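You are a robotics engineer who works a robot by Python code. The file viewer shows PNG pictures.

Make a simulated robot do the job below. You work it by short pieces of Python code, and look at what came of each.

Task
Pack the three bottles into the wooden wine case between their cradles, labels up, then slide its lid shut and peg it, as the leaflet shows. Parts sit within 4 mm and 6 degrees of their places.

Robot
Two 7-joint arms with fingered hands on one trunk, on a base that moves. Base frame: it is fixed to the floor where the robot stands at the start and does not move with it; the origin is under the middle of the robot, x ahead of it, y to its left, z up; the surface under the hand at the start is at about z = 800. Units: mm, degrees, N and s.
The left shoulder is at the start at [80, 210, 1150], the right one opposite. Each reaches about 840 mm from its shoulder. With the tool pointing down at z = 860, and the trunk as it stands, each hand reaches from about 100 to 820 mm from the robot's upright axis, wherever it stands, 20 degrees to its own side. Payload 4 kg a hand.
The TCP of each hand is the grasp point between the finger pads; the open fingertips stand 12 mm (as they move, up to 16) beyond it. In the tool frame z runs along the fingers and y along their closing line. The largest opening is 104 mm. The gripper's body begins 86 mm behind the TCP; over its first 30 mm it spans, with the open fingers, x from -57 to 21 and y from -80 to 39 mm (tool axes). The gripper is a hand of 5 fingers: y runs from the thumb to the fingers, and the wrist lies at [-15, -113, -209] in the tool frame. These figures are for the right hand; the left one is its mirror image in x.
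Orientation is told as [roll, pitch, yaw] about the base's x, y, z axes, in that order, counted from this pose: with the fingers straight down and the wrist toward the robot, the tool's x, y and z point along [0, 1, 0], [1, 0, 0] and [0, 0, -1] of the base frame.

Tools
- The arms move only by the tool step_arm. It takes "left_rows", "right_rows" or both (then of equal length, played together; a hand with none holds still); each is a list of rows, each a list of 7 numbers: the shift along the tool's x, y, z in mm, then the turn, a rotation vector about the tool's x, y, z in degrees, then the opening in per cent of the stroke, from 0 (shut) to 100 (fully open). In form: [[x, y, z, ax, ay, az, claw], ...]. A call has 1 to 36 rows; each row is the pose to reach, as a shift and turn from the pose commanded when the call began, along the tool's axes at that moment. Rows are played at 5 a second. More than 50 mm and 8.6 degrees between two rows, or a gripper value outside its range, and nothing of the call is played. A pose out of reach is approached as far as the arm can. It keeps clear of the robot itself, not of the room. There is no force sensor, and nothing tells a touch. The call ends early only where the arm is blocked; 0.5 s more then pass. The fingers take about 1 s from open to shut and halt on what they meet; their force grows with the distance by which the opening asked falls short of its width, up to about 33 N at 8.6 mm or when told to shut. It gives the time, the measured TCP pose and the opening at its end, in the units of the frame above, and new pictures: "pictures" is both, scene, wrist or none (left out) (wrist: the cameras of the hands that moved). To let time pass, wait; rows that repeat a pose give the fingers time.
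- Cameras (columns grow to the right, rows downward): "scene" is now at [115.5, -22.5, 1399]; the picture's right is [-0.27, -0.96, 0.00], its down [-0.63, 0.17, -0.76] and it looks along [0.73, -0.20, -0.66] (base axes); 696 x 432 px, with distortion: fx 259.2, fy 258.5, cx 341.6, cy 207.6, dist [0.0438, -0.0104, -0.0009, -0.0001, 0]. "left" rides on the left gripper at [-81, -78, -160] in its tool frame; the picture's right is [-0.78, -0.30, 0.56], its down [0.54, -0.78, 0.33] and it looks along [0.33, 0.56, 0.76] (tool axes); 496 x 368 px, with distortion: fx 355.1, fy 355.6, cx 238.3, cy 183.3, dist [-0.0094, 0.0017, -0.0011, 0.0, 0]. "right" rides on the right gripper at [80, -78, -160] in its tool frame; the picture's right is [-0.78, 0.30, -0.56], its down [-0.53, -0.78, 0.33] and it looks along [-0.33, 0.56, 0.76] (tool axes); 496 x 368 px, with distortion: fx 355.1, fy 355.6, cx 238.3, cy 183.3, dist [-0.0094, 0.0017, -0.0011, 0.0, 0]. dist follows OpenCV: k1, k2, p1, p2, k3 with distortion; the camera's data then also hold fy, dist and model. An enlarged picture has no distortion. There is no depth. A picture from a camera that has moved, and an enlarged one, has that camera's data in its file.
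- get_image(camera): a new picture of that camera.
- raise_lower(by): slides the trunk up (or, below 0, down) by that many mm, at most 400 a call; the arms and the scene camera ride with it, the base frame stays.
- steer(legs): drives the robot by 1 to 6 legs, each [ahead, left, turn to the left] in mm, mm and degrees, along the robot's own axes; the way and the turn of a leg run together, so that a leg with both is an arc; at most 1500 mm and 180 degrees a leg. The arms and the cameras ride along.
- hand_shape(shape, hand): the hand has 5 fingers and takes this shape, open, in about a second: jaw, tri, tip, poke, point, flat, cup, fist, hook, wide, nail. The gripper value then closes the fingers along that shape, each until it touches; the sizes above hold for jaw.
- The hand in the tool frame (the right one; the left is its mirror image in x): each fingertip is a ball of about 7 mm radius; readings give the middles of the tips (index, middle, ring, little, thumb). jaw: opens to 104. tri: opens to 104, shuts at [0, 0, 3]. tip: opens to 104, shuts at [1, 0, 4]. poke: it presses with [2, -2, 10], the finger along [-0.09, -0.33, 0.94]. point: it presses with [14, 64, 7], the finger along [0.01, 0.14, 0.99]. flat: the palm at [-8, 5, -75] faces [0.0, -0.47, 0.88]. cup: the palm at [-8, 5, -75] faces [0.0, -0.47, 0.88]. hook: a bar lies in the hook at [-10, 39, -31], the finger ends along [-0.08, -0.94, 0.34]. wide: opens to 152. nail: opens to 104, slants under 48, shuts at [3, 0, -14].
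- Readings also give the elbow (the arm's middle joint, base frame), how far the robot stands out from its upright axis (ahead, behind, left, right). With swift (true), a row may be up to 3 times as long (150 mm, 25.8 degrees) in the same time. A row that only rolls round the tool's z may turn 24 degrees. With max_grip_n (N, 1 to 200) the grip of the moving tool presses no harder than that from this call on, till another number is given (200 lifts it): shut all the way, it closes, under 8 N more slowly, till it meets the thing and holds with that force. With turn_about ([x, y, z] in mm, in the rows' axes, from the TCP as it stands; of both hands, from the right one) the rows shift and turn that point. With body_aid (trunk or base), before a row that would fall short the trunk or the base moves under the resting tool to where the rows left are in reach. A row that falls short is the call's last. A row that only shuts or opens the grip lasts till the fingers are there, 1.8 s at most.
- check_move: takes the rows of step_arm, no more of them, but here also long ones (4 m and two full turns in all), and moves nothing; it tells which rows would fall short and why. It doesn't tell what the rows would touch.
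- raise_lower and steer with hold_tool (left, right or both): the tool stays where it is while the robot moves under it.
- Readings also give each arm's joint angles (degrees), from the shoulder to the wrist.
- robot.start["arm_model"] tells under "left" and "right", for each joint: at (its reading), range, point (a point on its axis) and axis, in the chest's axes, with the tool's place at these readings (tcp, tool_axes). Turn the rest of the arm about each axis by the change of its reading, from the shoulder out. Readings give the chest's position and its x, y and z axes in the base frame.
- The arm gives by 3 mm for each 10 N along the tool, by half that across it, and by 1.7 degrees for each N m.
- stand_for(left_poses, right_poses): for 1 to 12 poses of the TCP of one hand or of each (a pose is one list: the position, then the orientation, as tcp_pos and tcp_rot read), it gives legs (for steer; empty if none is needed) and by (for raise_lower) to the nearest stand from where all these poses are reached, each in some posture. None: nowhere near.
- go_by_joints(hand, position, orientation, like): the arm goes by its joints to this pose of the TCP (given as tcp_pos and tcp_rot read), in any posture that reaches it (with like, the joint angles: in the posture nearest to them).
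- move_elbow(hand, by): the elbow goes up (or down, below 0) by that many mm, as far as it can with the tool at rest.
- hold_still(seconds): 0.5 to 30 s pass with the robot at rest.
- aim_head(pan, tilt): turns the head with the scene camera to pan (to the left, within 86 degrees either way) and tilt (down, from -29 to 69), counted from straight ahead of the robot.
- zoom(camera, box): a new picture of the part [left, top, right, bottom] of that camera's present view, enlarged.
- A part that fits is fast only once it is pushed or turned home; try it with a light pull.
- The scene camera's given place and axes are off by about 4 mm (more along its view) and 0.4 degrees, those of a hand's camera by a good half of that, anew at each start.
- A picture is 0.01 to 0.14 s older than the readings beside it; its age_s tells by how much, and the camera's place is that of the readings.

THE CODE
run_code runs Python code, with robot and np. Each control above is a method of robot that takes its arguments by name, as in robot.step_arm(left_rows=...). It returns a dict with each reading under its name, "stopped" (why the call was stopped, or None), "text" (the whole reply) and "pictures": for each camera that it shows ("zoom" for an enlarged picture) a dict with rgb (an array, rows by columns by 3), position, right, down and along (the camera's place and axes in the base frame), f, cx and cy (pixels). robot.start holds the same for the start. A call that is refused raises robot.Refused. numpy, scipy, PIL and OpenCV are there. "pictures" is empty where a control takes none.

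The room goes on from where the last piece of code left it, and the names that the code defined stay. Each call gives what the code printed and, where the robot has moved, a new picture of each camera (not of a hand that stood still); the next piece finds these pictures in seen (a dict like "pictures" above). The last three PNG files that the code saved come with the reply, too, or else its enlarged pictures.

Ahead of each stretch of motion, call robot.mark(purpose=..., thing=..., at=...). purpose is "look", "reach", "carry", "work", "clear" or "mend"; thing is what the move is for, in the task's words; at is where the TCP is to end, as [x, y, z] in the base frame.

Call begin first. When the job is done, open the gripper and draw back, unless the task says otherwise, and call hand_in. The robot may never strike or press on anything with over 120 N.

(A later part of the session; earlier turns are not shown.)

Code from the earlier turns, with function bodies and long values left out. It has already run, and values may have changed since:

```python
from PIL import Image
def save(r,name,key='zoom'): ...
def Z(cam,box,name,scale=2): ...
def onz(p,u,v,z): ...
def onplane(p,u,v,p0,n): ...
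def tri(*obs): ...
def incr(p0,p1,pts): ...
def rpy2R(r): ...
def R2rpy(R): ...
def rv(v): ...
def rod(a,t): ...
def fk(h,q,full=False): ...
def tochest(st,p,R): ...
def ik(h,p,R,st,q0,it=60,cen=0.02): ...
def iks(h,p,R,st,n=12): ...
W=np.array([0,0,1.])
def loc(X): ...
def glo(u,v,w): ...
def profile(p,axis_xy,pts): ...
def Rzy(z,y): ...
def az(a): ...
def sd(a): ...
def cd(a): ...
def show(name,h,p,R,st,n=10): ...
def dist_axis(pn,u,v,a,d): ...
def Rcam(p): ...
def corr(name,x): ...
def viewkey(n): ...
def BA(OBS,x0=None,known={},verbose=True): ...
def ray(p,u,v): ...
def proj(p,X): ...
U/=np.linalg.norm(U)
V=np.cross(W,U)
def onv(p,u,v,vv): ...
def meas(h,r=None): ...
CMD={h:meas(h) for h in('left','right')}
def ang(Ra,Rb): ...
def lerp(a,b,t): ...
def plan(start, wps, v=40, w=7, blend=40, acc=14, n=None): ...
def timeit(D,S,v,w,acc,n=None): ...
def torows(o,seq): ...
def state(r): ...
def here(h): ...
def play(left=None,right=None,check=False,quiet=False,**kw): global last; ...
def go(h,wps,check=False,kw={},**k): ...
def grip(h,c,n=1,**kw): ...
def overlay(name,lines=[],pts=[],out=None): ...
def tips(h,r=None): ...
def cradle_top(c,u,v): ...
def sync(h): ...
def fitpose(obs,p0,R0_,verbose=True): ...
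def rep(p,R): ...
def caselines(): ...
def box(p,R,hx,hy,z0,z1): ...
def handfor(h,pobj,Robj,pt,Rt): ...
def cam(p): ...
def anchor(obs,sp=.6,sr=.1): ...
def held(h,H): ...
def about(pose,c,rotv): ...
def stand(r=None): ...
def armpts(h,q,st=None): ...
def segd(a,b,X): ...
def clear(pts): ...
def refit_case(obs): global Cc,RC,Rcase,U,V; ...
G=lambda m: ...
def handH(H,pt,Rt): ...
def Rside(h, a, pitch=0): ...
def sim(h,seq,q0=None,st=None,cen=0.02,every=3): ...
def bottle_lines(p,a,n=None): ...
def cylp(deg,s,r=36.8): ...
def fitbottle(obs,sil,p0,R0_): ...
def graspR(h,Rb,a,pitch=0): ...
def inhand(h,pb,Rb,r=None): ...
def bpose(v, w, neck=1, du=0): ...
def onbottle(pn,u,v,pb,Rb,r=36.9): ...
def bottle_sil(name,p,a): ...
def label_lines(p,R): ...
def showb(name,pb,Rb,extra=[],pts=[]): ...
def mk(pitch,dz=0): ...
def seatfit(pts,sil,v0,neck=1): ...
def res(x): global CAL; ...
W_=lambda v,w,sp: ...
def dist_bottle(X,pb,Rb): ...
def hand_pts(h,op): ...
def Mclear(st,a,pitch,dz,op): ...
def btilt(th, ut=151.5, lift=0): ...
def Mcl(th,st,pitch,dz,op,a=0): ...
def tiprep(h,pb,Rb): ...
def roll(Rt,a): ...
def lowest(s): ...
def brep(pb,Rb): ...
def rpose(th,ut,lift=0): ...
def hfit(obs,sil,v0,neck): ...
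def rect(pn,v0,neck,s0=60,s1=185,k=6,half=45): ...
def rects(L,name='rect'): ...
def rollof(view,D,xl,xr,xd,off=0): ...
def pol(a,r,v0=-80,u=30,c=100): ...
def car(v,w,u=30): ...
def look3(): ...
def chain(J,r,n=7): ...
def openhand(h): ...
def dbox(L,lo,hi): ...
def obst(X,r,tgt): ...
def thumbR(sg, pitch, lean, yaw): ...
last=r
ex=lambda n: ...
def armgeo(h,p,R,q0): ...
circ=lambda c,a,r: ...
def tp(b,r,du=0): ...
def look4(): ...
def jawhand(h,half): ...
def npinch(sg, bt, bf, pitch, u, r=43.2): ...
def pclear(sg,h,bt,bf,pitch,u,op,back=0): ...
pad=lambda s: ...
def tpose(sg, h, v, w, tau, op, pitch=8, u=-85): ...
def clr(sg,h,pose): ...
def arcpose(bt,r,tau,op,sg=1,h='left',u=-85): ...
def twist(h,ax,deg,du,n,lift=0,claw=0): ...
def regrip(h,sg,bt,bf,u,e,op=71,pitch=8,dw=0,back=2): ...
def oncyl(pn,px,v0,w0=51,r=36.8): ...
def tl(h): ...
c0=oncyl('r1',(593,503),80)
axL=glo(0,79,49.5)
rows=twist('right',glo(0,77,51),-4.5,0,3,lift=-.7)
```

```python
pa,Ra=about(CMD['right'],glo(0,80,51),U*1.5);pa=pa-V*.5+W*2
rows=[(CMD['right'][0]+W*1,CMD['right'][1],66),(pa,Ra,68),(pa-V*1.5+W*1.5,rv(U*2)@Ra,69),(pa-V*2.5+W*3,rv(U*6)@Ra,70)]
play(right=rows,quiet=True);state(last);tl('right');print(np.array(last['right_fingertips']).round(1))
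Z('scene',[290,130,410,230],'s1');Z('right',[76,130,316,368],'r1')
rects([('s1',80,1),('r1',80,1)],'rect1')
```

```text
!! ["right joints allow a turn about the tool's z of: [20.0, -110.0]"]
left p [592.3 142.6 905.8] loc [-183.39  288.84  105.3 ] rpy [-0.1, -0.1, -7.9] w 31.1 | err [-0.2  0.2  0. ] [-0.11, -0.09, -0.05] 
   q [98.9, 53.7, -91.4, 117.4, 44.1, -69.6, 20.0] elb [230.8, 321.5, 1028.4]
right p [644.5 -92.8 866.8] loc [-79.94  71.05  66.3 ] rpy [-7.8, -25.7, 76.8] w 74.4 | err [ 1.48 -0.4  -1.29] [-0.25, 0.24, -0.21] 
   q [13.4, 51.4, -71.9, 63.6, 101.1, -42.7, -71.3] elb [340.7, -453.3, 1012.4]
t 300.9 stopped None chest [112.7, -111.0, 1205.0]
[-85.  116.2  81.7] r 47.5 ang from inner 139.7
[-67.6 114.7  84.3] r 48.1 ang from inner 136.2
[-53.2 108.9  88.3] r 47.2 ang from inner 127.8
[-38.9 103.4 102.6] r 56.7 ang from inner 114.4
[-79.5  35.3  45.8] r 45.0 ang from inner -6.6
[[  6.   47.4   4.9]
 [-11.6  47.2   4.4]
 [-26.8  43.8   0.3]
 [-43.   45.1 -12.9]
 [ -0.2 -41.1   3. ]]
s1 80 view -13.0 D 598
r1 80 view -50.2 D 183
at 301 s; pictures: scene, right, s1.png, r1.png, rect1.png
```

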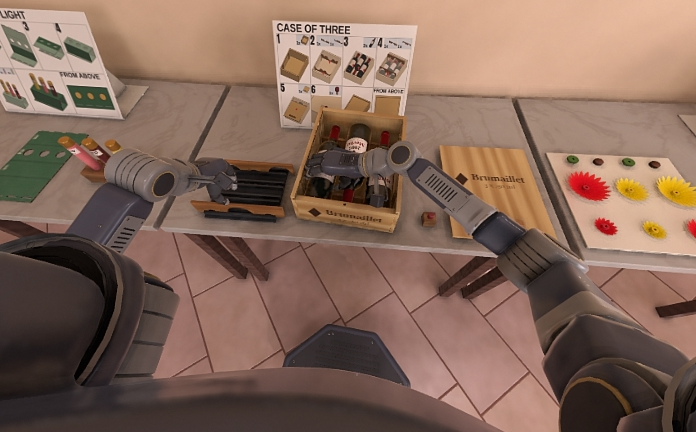

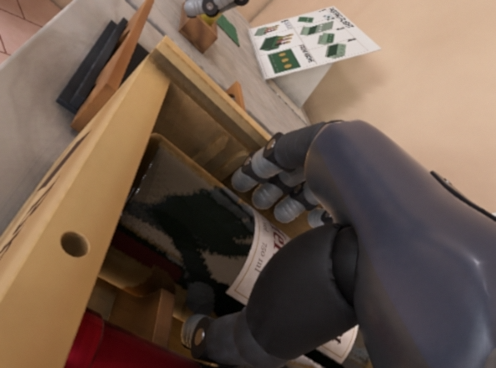

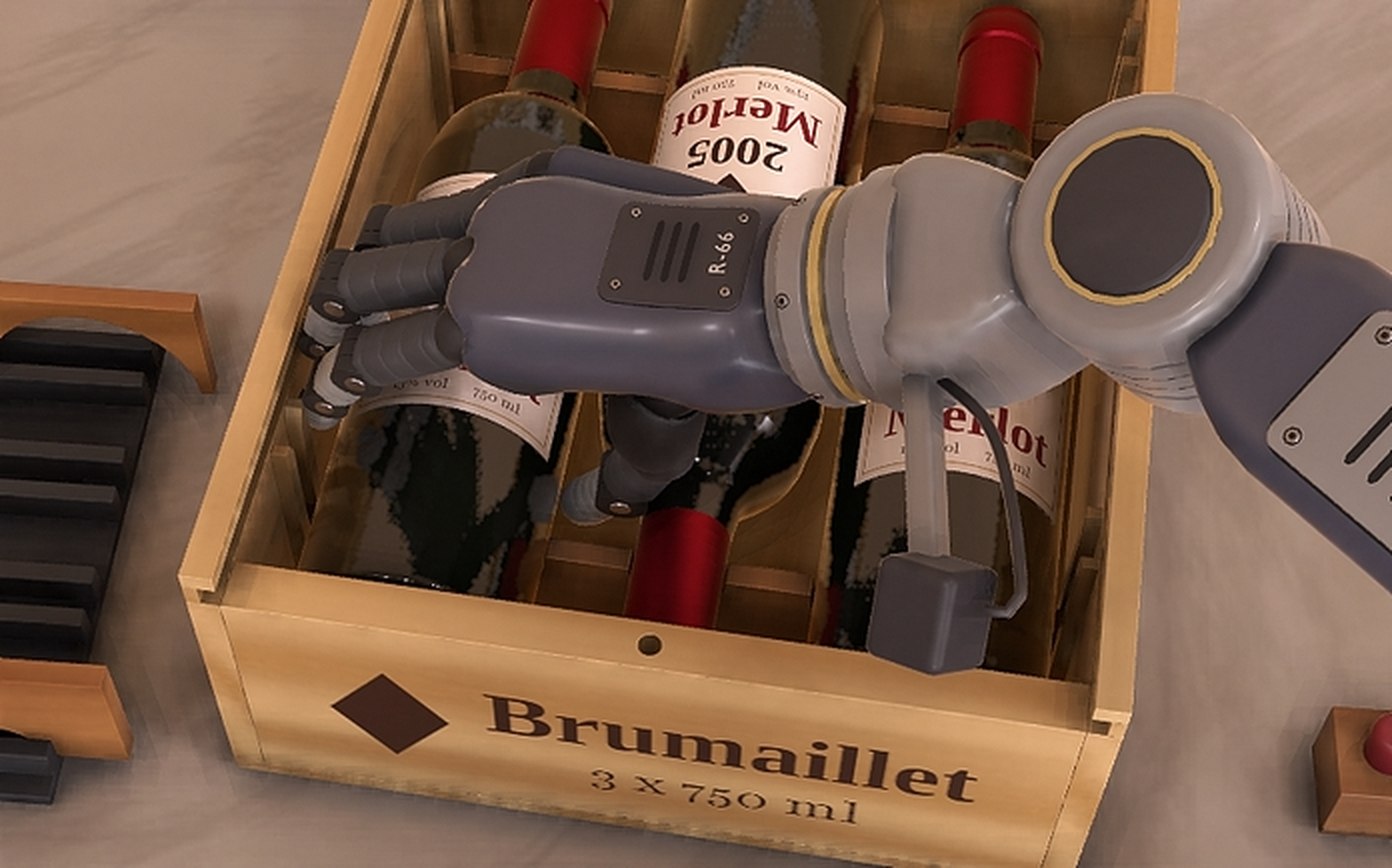

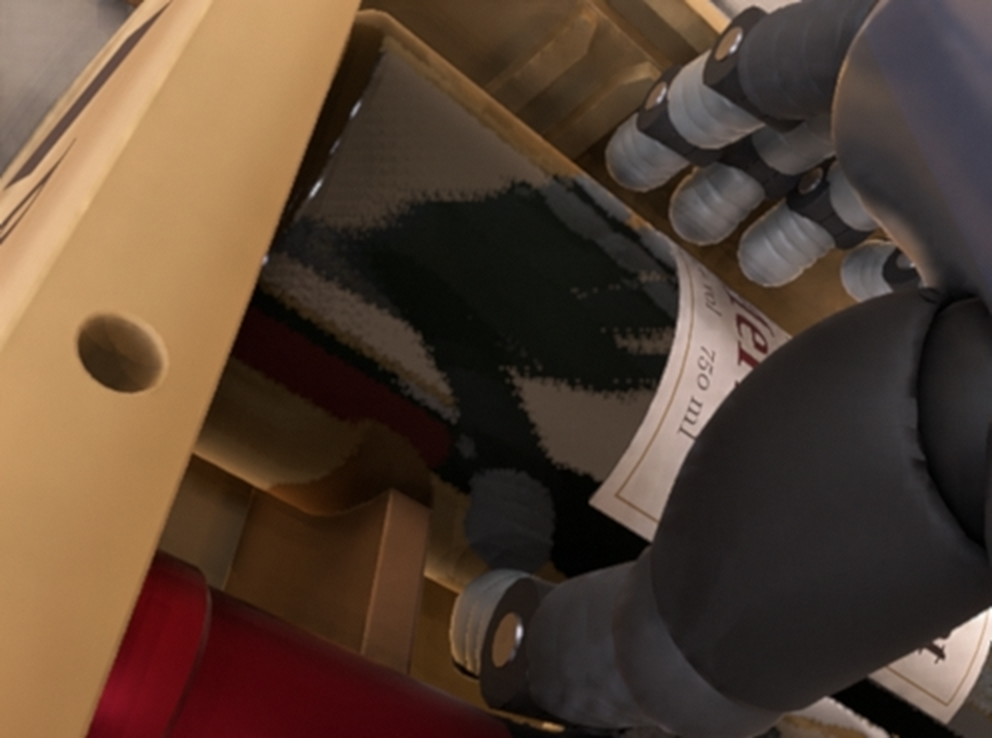

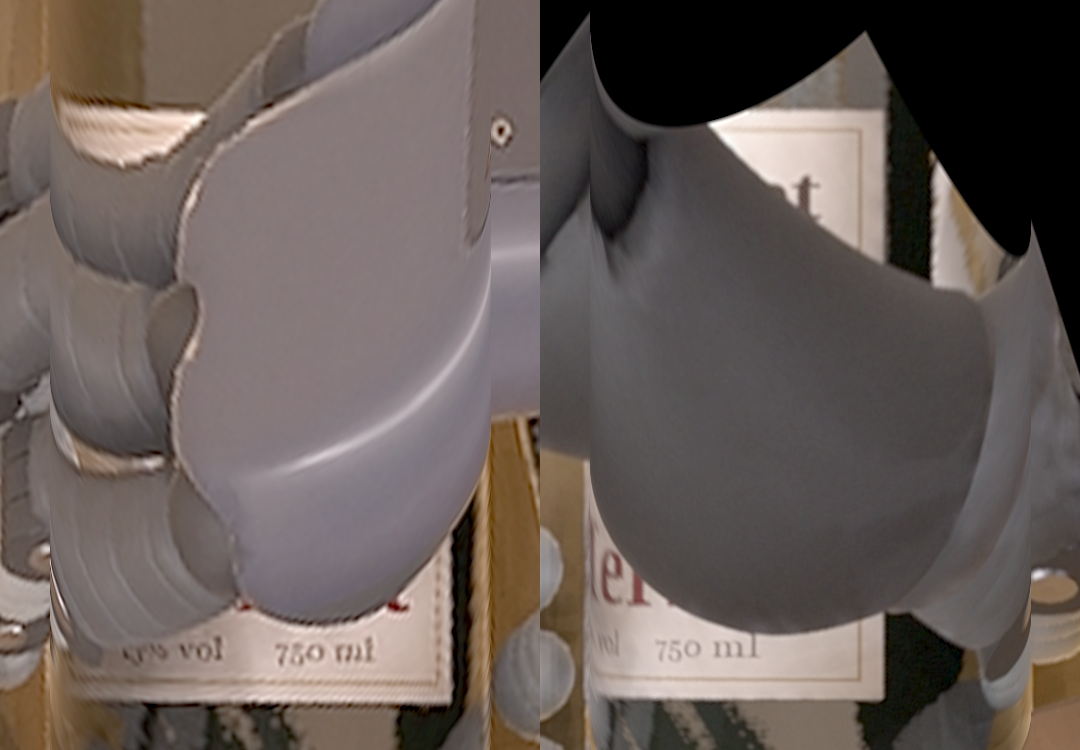

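```python
p,R,hf=npinch(-1,-16,51,8,-80,r=42);e=np.array([1.4,1.0,-0.5])
a=here('right');b=(p-e-V*1,R,70)
rows=[lerp(a,b,t) for t in(.4,.8,1)]+[(b[0],b[1],0)]*5
play(right=rows,quiet=True,max_grip_n=200);state(last);tl('right');print(np.array(last['right_fingertips']).round(1))
Z('scene',[290,130,410,230],'s0');Z('right',[76,130,316,368],'r0')
play(right=twist('right',glo(0,88,48),-12,0,6,lift=1),quiet=True);state(last);tl('right');print(np.array(last['right_fingertips']).round(1))
Z('scene',[290,130,410,230],'s1');Z('right',[76,130,316,368],'r1')
rects([('s0',80,1),('s1',80,1)],'rect1')
```

```text
!! ["right joints allow a turn about the tool's z of: [20.0, -110.0]"]
left p [592.3 142.6 905.5] loc [-183.39  288.84  105.  ] rpy [-0.1, -0.1, -8.0] w 31.1 | err [-0.2  0.2 -0.3] [-0.11, -0.09, -0.15] 
   q [98.8, 53.7, -91.4, 117.3, 44.0, -69.6, 20.0] elb [233.5, 317.4, 1027.9]
right p [643.6 -91.8 866.4] loc [-81.04  71.82  65.9 ] rpy [-8.1, -33.5, 76.9] w 64.1 | err [1.24 2.78 0.98] [-0.02, -0.08, -0.25] 
   q [13.9, 45.4, -65.9, 61.7, 107.8, -44.5, -83.5] elb [320.5, -441.3, 987.3]
t 303.6 stopped None chest [112.4, -108.6, 1204.9]
[-86.9 105.7  81.6] r 40.0 ang from inner 130.0
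[-69.4 103.3  83.4] r 39.9 ang from inner 125.7
[-52.6  97.8  87.5] r 40.6 ang from inner 116.0
[-40.4  98.  105. ] r 56.9 ang from inner 108.4
[-80.6  39.8  40.1] r 41.7 ang from inner -15.2
[[  6.7  36.9   4.7]
 [-11.   35.9   4.4]
 [-28.6  33.7   0.4]
 [-42.7  43.5 -12.2]
 [  0.  -41.    3.9]]
!! ["right joints allow a turn about the tool's z of: [20.0, -80.0]"]
left p [592.1 142.5 905.6] loc [-183.57  288.7   105.1 ] rpy [-0.1, -0.1, -8.0] w 31.1 | err [-0.4  0.1 -0.2] [-0.11, -0.09, -0.15] 
   q [98.8, 53.7, -91.3, 117.3, 44.1, -69.6, 20.0] elb [234.9, 319.6, 1028.9]
right p [644.3 -89.1 873.6] loc [-80.97  74.61  73.1 ] rpy [-7.9, -22.3, 77.1] w 60.1 | err [1.06 1.65 3.56] [0.8, -0.09, 0.04] 
   q [12.4, 54.9, -74.4, 64.3, 98.6, -42.6, -65.4] elb [353.2, -451.6, 1029.1]
t 305.3 stopped None chest [112.2, -109.1, 1204.6]
[-86.7 108.9  82. ] r 42.4 ang from inner 133.1
[-69.5 107.5  83.7] r 42.8 ang from inner 130.1
[-53.5 101.5  88.6] r 43.3 ang from inner 119.7
[-40.3 108.  106.2] r 61.9 ang from inner 116.9
[-80.6  40.4  56.3] r 39.9 ang from inner 7.6
[[  6.3  35.1   4. ]
 [-11.   34.5   4.2]
 [-27.8  30.7  -0.3]
 [-42.7  43.5 -12.2]
 [  0.  -38.    2.6]]
s0 80 view -12.9 D 598
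s1 80 view -13.0 D 598
at 305 s; pictures: scene, right, s1.png, r1.png, rect1.png
```

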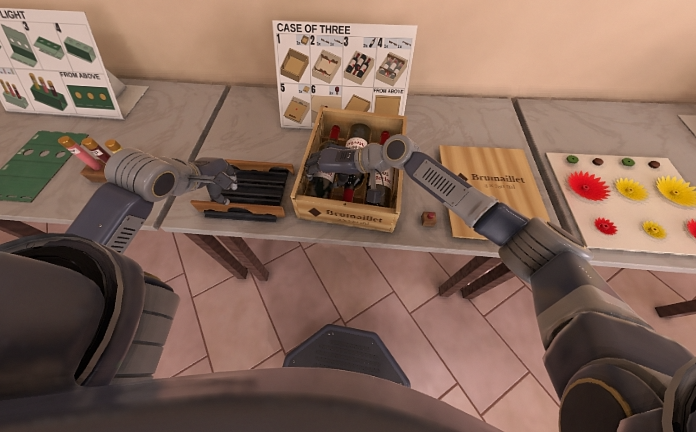

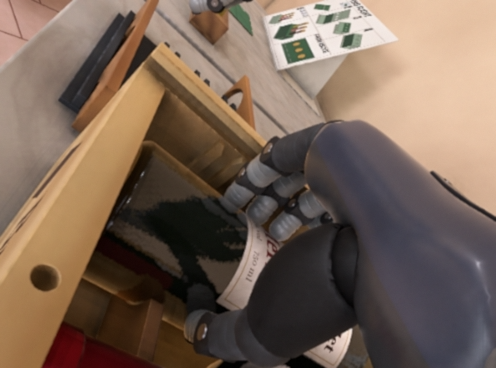

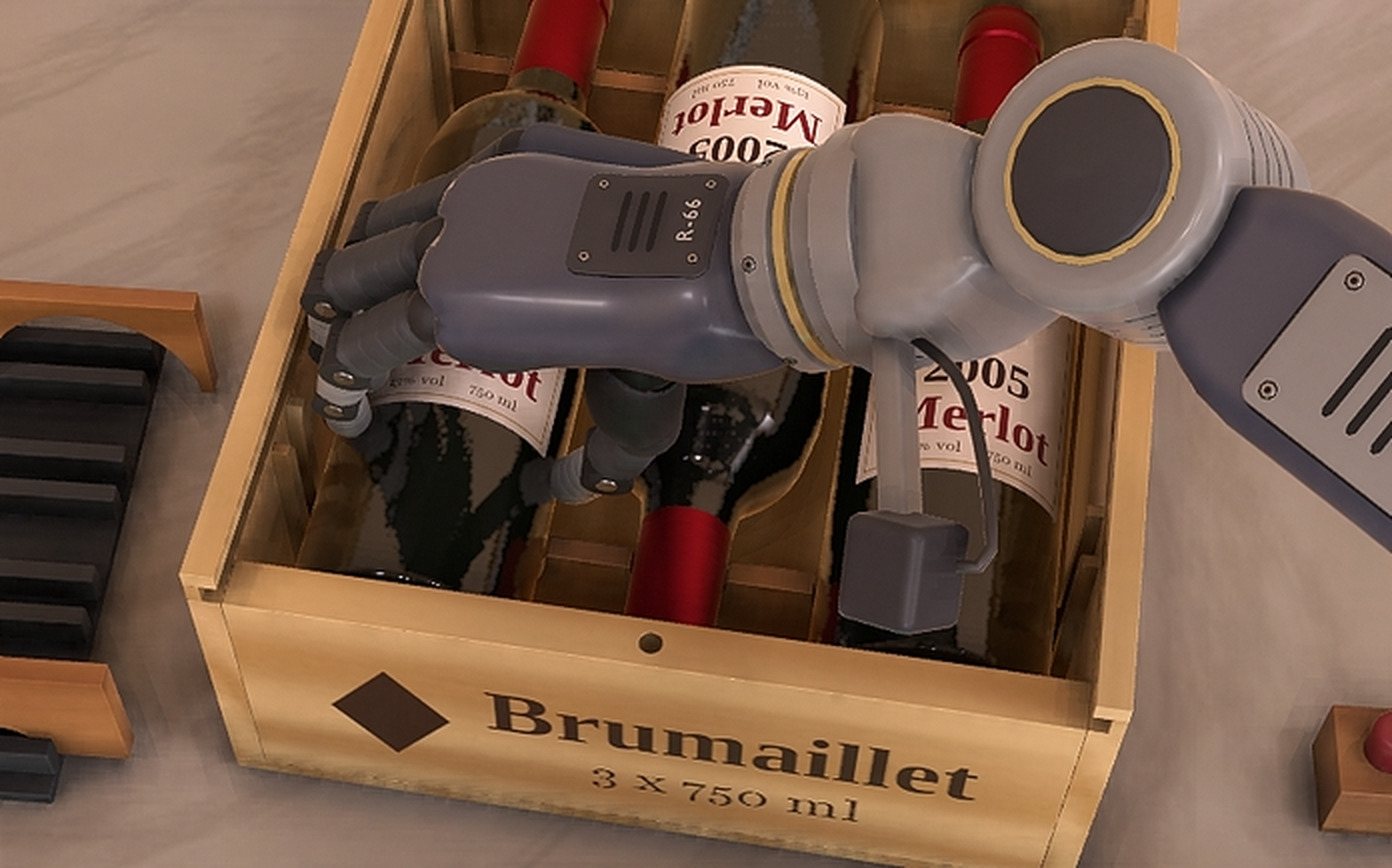

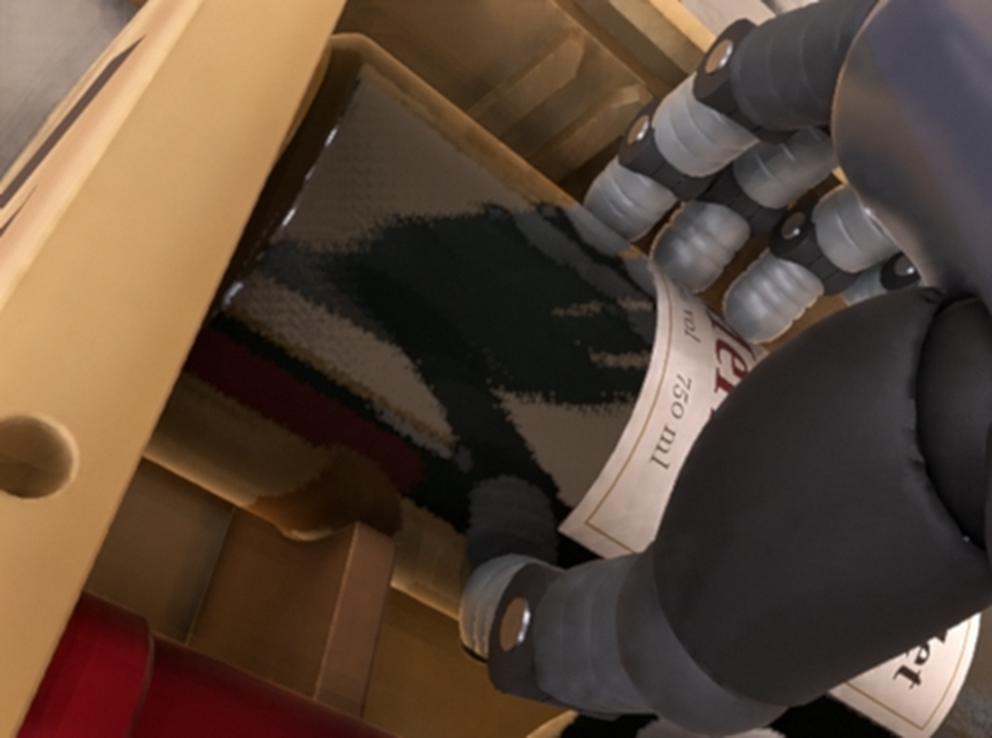

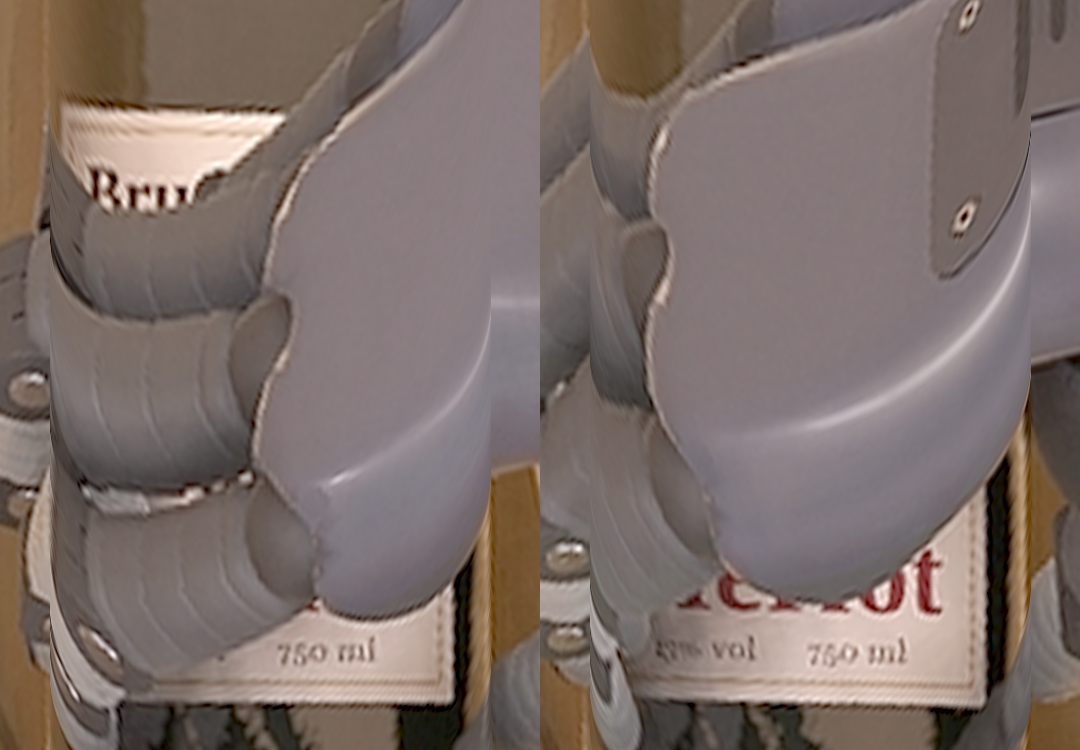

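```python
def Rtau(sg,tau,pitch=8):
    y=-sg*V*cd(tau)+W*sd(tau);z=np.cross(U,y);z*=-np.sign(z[2]);return Rzy(z*cd(pitch)+U*sd(pitch),y)
a=here('right');a=(a[0]-V*1.5,a[1],64)
b=(glo(-81.5,70.3-2.5,66-0.5),Rtau(-1,33.3),71)
rows=[a]+[lerp(a,b,t) for t in(.15,.5,.85,1)]+[(b[0],b[1],0)]*4
play(right=rows,quiet=True);state(last);tl('right');print(np.array(last['right_fingertips']).round(1))
Z('scene',[290,130,410,230],'s0');Z('right',[76,130,316,368],'r0')
c=(glo(-81.5,73,63.8),Rtau(-1,22),0)
play(right=[lerp(here('right'),c,t) for t in(.1,.28,.5,.72,.9,1)],quiet=True);state(last);tl('right');print(np.array(last['right_fingertips']).round(1))
Z('scene',[290,130,410,230],'s1');Z('right',[76,130,316,368],'r1')
rects([('s0',80,1),('s1',80,1)],'rect1')
```

```text
!! ["right joints allow a turn about the tool's z of: [20.0, -110.0]"]
left p [592.1 142.6 905.6] loc [-183.59  288.8   105.1 ] rpy [-0.1, -0.1, -8.0] w 31.1 | err [-0.4  0.2 -0.2] [-0.11, -0.09, -0.15] 
   q [98.8, 53.6, -91.5, 117.3, 43.9, -69.5, 20.0] elb [235.2, 319.3, 1029.8]
right p [644.  -94.5 867.2] loc [-80.05  69.28  66.7 ] rpy [-8.1, -33.2, 77.0] w 58.0 | err [1.74 1.12 1.2 ] [-0.12, -0.06, -0.15] 
   q [14.6, 46.2, -67.6, 61.8, 108.9, -43.9, -83.5] elb [322.2, -447.4, 992.5]
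t 307.9 stopped None chest [112.9, -109.5, 1204.4]
[-85.7 104.1  83.2] r 40.3 ang from inner 126.8
[-69.2 101.6  84.8] r 40.1 ang from inner 122.7
[-52.4  96.9  88.4] r 41.0 ang from inner 114.3
[-39.1  86.6 100.5] r 50.0 ang from inner 97.6
[-80.9  39.6  44.3] r 40.9 ang from inner -9.5
[[  6.4  38.2   4.4]
 [-10.3  37.    4.1]
 [-27.8  35.    0.9]
 [-43.2  33.1 -12.8]
 [  1.1 -37.1   2.4]]
!! ["right joints allow a turn about the tool's z of: [20.0, -80.0]"]
left p [593.4 142.4 904.8] loc [-182.28  288.89  104.3 ] rpy [-0.1, -0.1, -8.0] w 31.1 | err [ 0.9  0.  -1. ] [-0.11, -0.09, -0.15] 
   q [98.8, 53.6, -91.5, 117.2, 43.9, -69.5, 20.0] elb [231.9, 318.5, 1027.6]
right p [645.5 -90.8 869.6] loc [-79.42  73.22  69.1 ] rpy [-8.2, -23.1, 77.0] w 57.5 | err [ 2.08 -0.25  5.3 ] [1.03, -0.43, -0.17] 
   q [12.6, 53.9, -74.1, 64.0, 99.2, -42.0, -67.3] elb [346.0, -451.7, 1021.5]
t 309.4 stopped None chest [110.7, -110.5, 1205.0]
[-85.1 108.8  80.2] r 41.0 ang from inner 134.6
[-68.2 107.4  82.4] r 41.7 ang from inner 131.2
[-51.9 101.9  86.4] r 41.6 ang from inner 121.7
[-38.4  96.2  99.4] r 51.0 ang from inner 108.5
[-79.6  41.5  51.6] r 38.6 ang from inner 0.8
[[  6.2  37.1   2.9]
 [-10.9  36.7   2.8]
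 [-27.9  33.2  -0.7]
 [-43.2  33.1 -12.8]
 [  0.7 -36.1   3.6]]
s0 80 view -12.9 D 599
s1 80 view -13.1 D 599
at 309 s; pictures: scene, s1.png, r1.png, rect1.png
```

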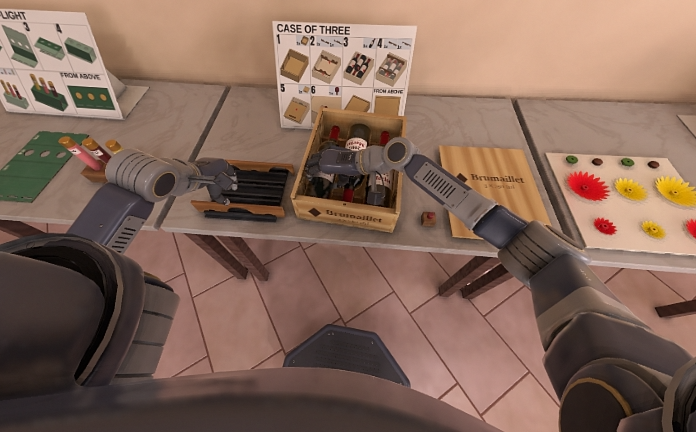

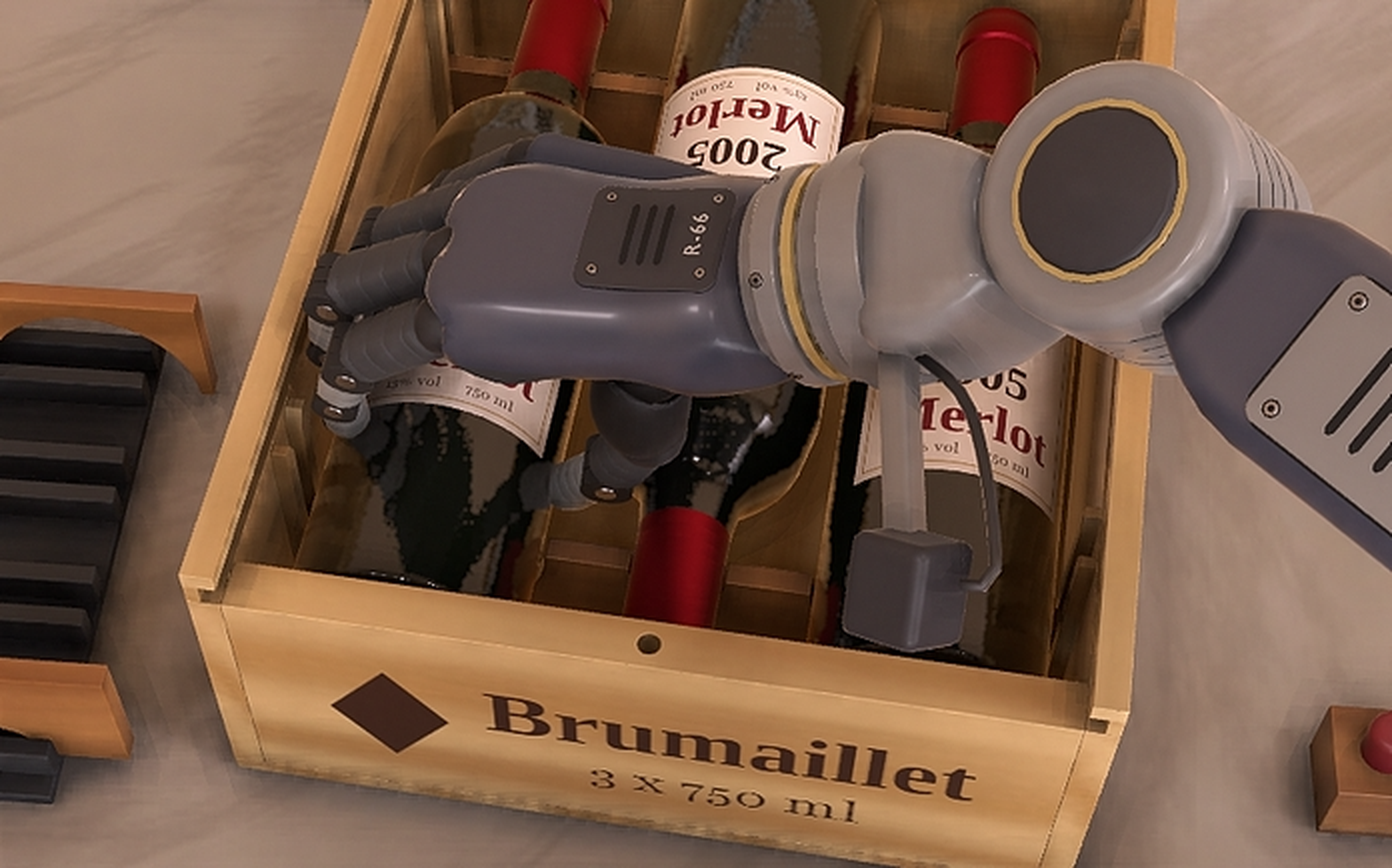

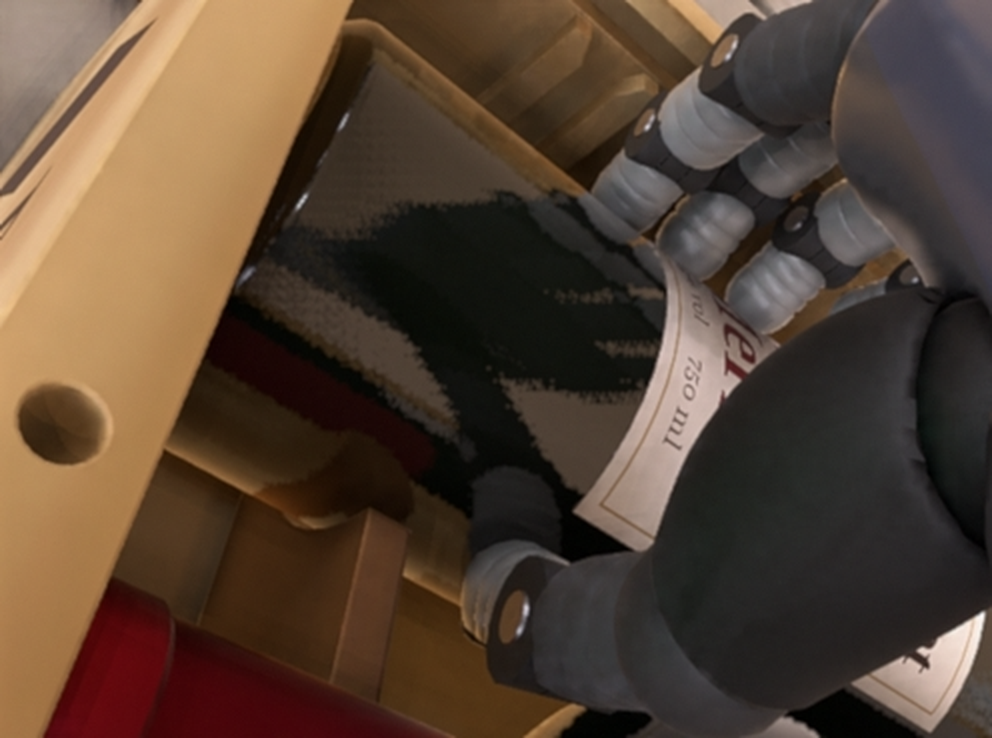

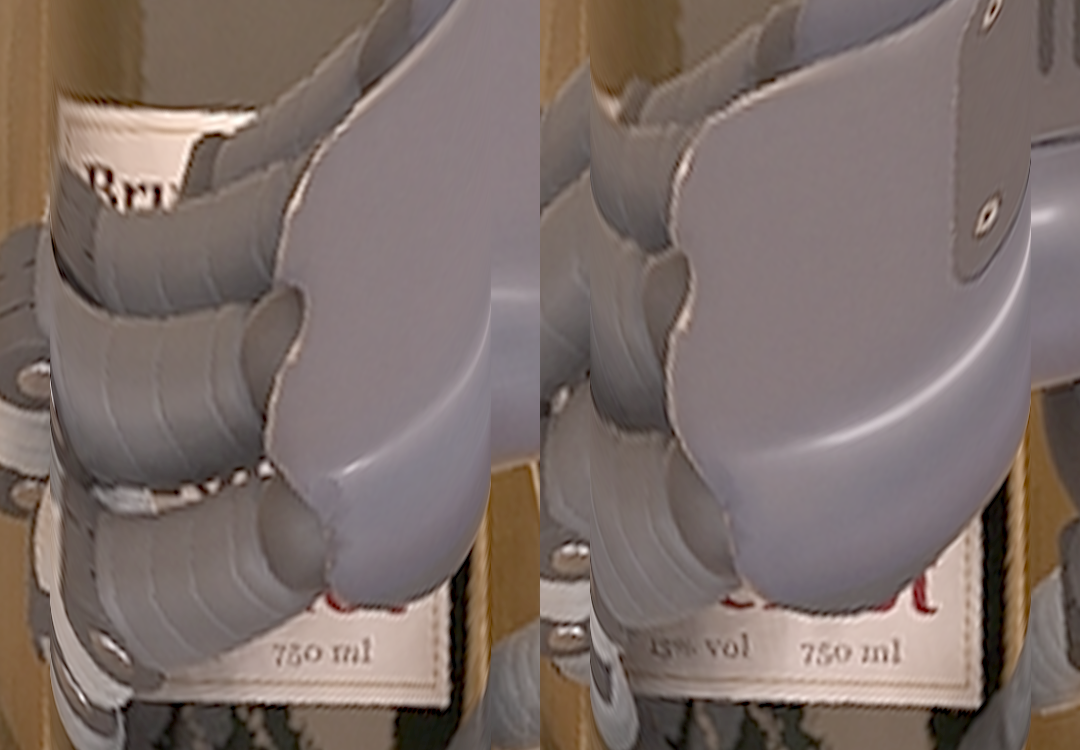

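```python
a=here('right');a=(a[0]-V*1+W*2,a[1],64)
b=(glo(-81.5,74.2-2.2,61.5-0.7),Rtau(-1,32.5),71)
rows=[a]+[lerp(a,b,t) for t in(.15,.5,.85,1)]+[(b[0],b[1],71)]+[(b[0],b[1],0)]*5
play(right=rows,quiet=True);state(last);tl('right');print(np.array(last['right_fingertips']).round(1))
Z('scene',[290,130,410,230],'s0');Z('right',[76,130,316,368],'r0')
play(right=[(b[0]+W*d,b[1],0) for d in(2,4.5,7)],quiet=True);state(last);tl('right');print(np.array(last['right_fingertips']).round(1))
Z('scene',[290,130,410,230],'s1');Z('right',[76,130,316,368],'r1')
Image.fromarray(np.hstack([np.array(Image.open('r0.png')),np.array(Image.open('r1.png'))])).save('cmp.png')
rects([('s0',80,1),('s1',80,1)],'rect1')
```

```text
!! ["right joints allow a turn about the tool's z of: [20.0, -110.0]"]
left p [593.9 142.9 904.6] loc [-181.9   289.49  104.1 ] rpy [-0.1, -0.1, -8.0] w 31.1 | err [ 1.4  0.5 -1.2] [-0.11, -0.09, -0.15] 
   q [98.9, 53.6, -91.5, 117.3, 44.0, -69.5, 20.0] elb [234.3, 319.0, 1027.7]
right p [644.5 -90.6 862.2] loc [-80.44  73.19  61.7 ] rpy [-8.2, -32.4, 77.2] w 55.9 | err [1.3  0.92 0.9 ] [-0.14, -0.14, -0.0] 
   q [13.5, 46.5, -67.9, 60.9, 108.9, -43.3, -83.7] elb [324.6, -443.2, 993.1]
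t 312.5 stopped None chest [113.4, -108.9, 1205.4]
[-86.1 107.6  79. ] r 39.3 ang from inner 134.6
[-68.9 107.7  79.6] r 39.8 ang from inner 134.1
[-53.6 101.6  83.9] r 39.3 ang from inner 123.2
[-41.2  90.9  94.3] r 44.7 ang from inner 104.2
[-79.6  40.8  37.8] r 41.4 ang from inner -18.6
[[  6.1  38.3   3. ]
 [-11.   38.7   5. ]
 [-27.1  35.8   0.3]
 [-41.4  32.4 -12.3]
 [ -0.4 -40.2   2.9]]
!! ["right joints allow a turn about the tool's z of: [20.0, -110.0]"]
left p [592.8 141.7 903.6] loc [-182.71  288.08  103.1 ] rpy [-0.1, 0.0, -7.9] w 31.1 | err [ 0.3 -0.7 -2.2] [-0.1, 0.01, -0.05] 
   q [99.0, 53.7, -91.5, 117.5, 44.0, -69.6, 20.0] elb [234.3, 319.0, 1027.7]
right p [645.4 -90.4 865. ] loc [-79.6   73.59  64.5 ] rpy [-8.0, -32.2, 77.2] w 56.3 | err [ 2.2   1.12 -3.3 ] [-0.29, 0.07, 0.1] 
   q [13.5, 46.8, -68.0, 61.3, 108.4, -43.5, -82.8] elb [323.5, -444.6, 995.2]
t 313.6 stopped None chest [113.6, -109.1, 1205.5]
[-84.7 106.5  79.5] r 39.0 ang from inner 132.9
[-68.5 106.5  81.6] r 40.4 ang from inner 130.9
[-53.1 100.7  85.3] r 40.1 ang from inner 121.1
[-40.3  91.5  96.9] r 47.4 ang from inner 104.1
[-79.   40.1  40.5] r 41.2 ang from inner -14.7
[[  5.7  35.9   4.1]
 [-10.6  36.9   4.6]
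 [-26.7  34.    0.5]
 [-41.4  32.4 -12.3]
 [ -0.2 -41.1   2.5]]
s0 80 view -13.0 D 599
s1 80 view -12.9 D 599
at 314 s; pictures: scene, right, r1.png, cmp.png, rect1.png
```

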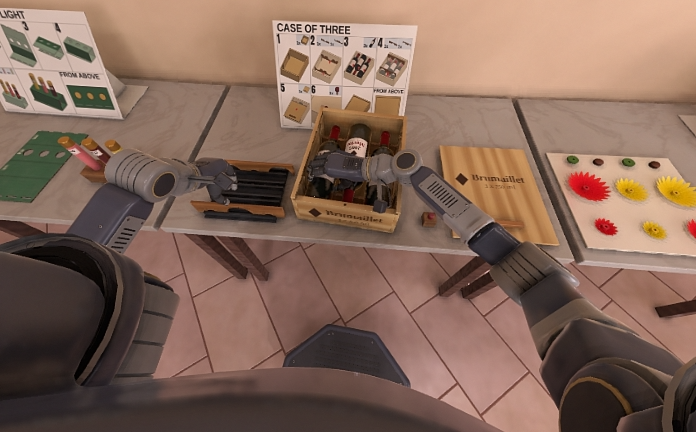

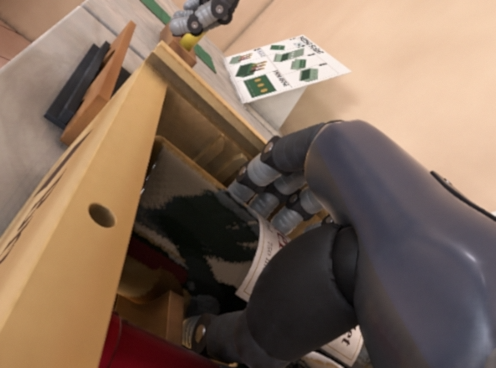

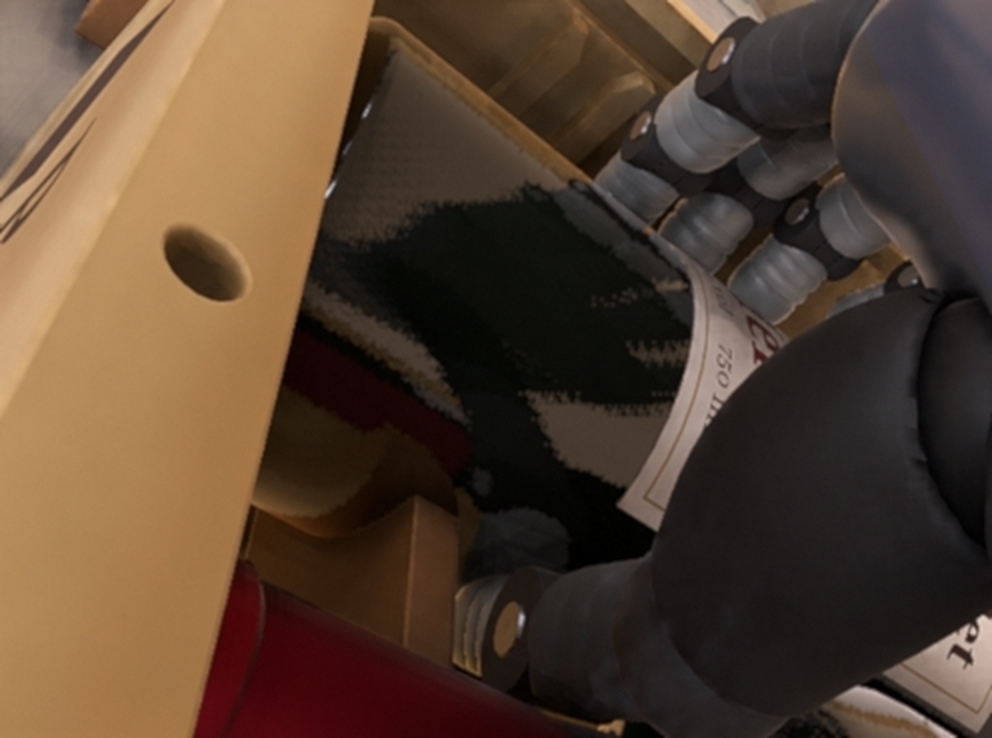

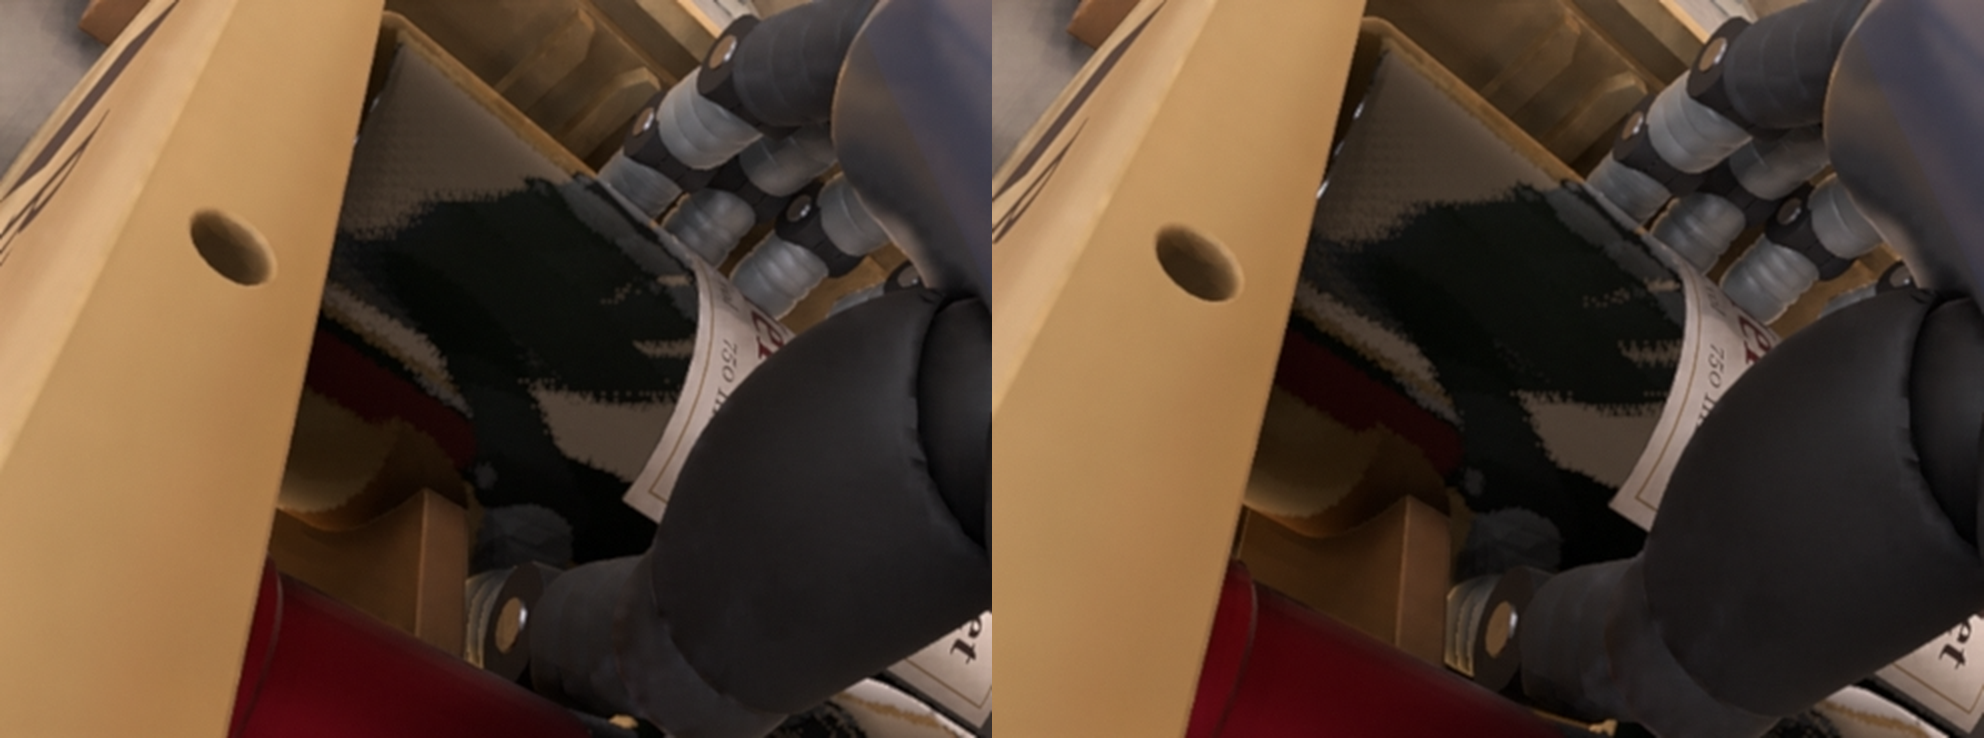

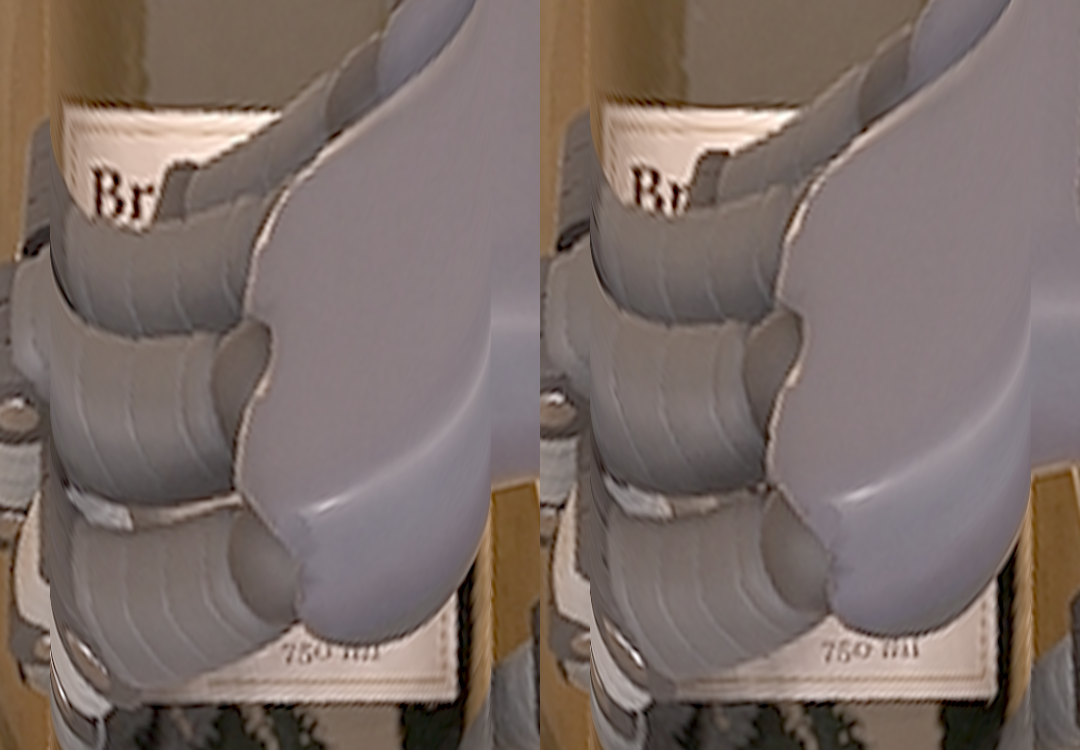

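```python
play(right=twist('right',glo(0,78,54.5),-8.5,0,5,lift=2),quiet=True);state(last);tl('right');print(np.array(last['right_fingertips']).round(1))
Z('scene',[290,130,410,230],'s1');Z('right',[76,130,316,368],'r1')
rects([('s0',80,1),('s1',80,1)],'rect1')
```

```text
!! ["right joints allow a turn about the tool's z of: [20.0, -90.0]"]
left p [593.  141.6 903.4] loc [-182.49  288.03  102.9 ] rpy [-0.1, 0.0, -8.0] w 31.1 | err [ 0.5 -0.8 -2.4] [-0.1, 0.01, -0.15] 
   q [99.0, 53.6, -91.6, 117.5, 43.9, -69.5, 20.0] elb [234.3, 319.0, 1027.7]
right p [645.2 -89.7 866.8] loc [-79.95  74.22  66.3 ] rpy [-7.7, -24.1, 77.3] w 54.6 | err [ 1.55 -0.16 -4.24] [0.16, 0.24, 0.33] 
   q [12.6, 53.0, -73.6, 63.6, 100.6, -42.2, -69.2] elb [346.9, -452.5, 1019.6]
t 314.9 stopped None chest [114.1, -109.1, 1205.6]
[-85.7 109.   76.5] r 38.6 ang from inner 138.7
[-69.  109.2  78.5] r 40.1 ang from inner 136.7
[-53.5 104.1  83. ] r 40.1 ang from inner 127.0
[-40.7  96.7  95.7] r 47.7 ang from inner 110.5
[-79.2  37.7  46.1] r 42.6 ang from inner -6.6
[[  6.2  35.9   4.1]
 [-10.6  36.9   4.6]
 [-26.7  34.    0.5]
 [-41.4  32.4 -12.3]
 [ -0.1 -41.6   3.6]]
s0 80 view -13.0 D 599
s1 80 view -12.9 D 599
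at 315 s; pictures: scene, right, s1.png, r1.png, rect1.png
```

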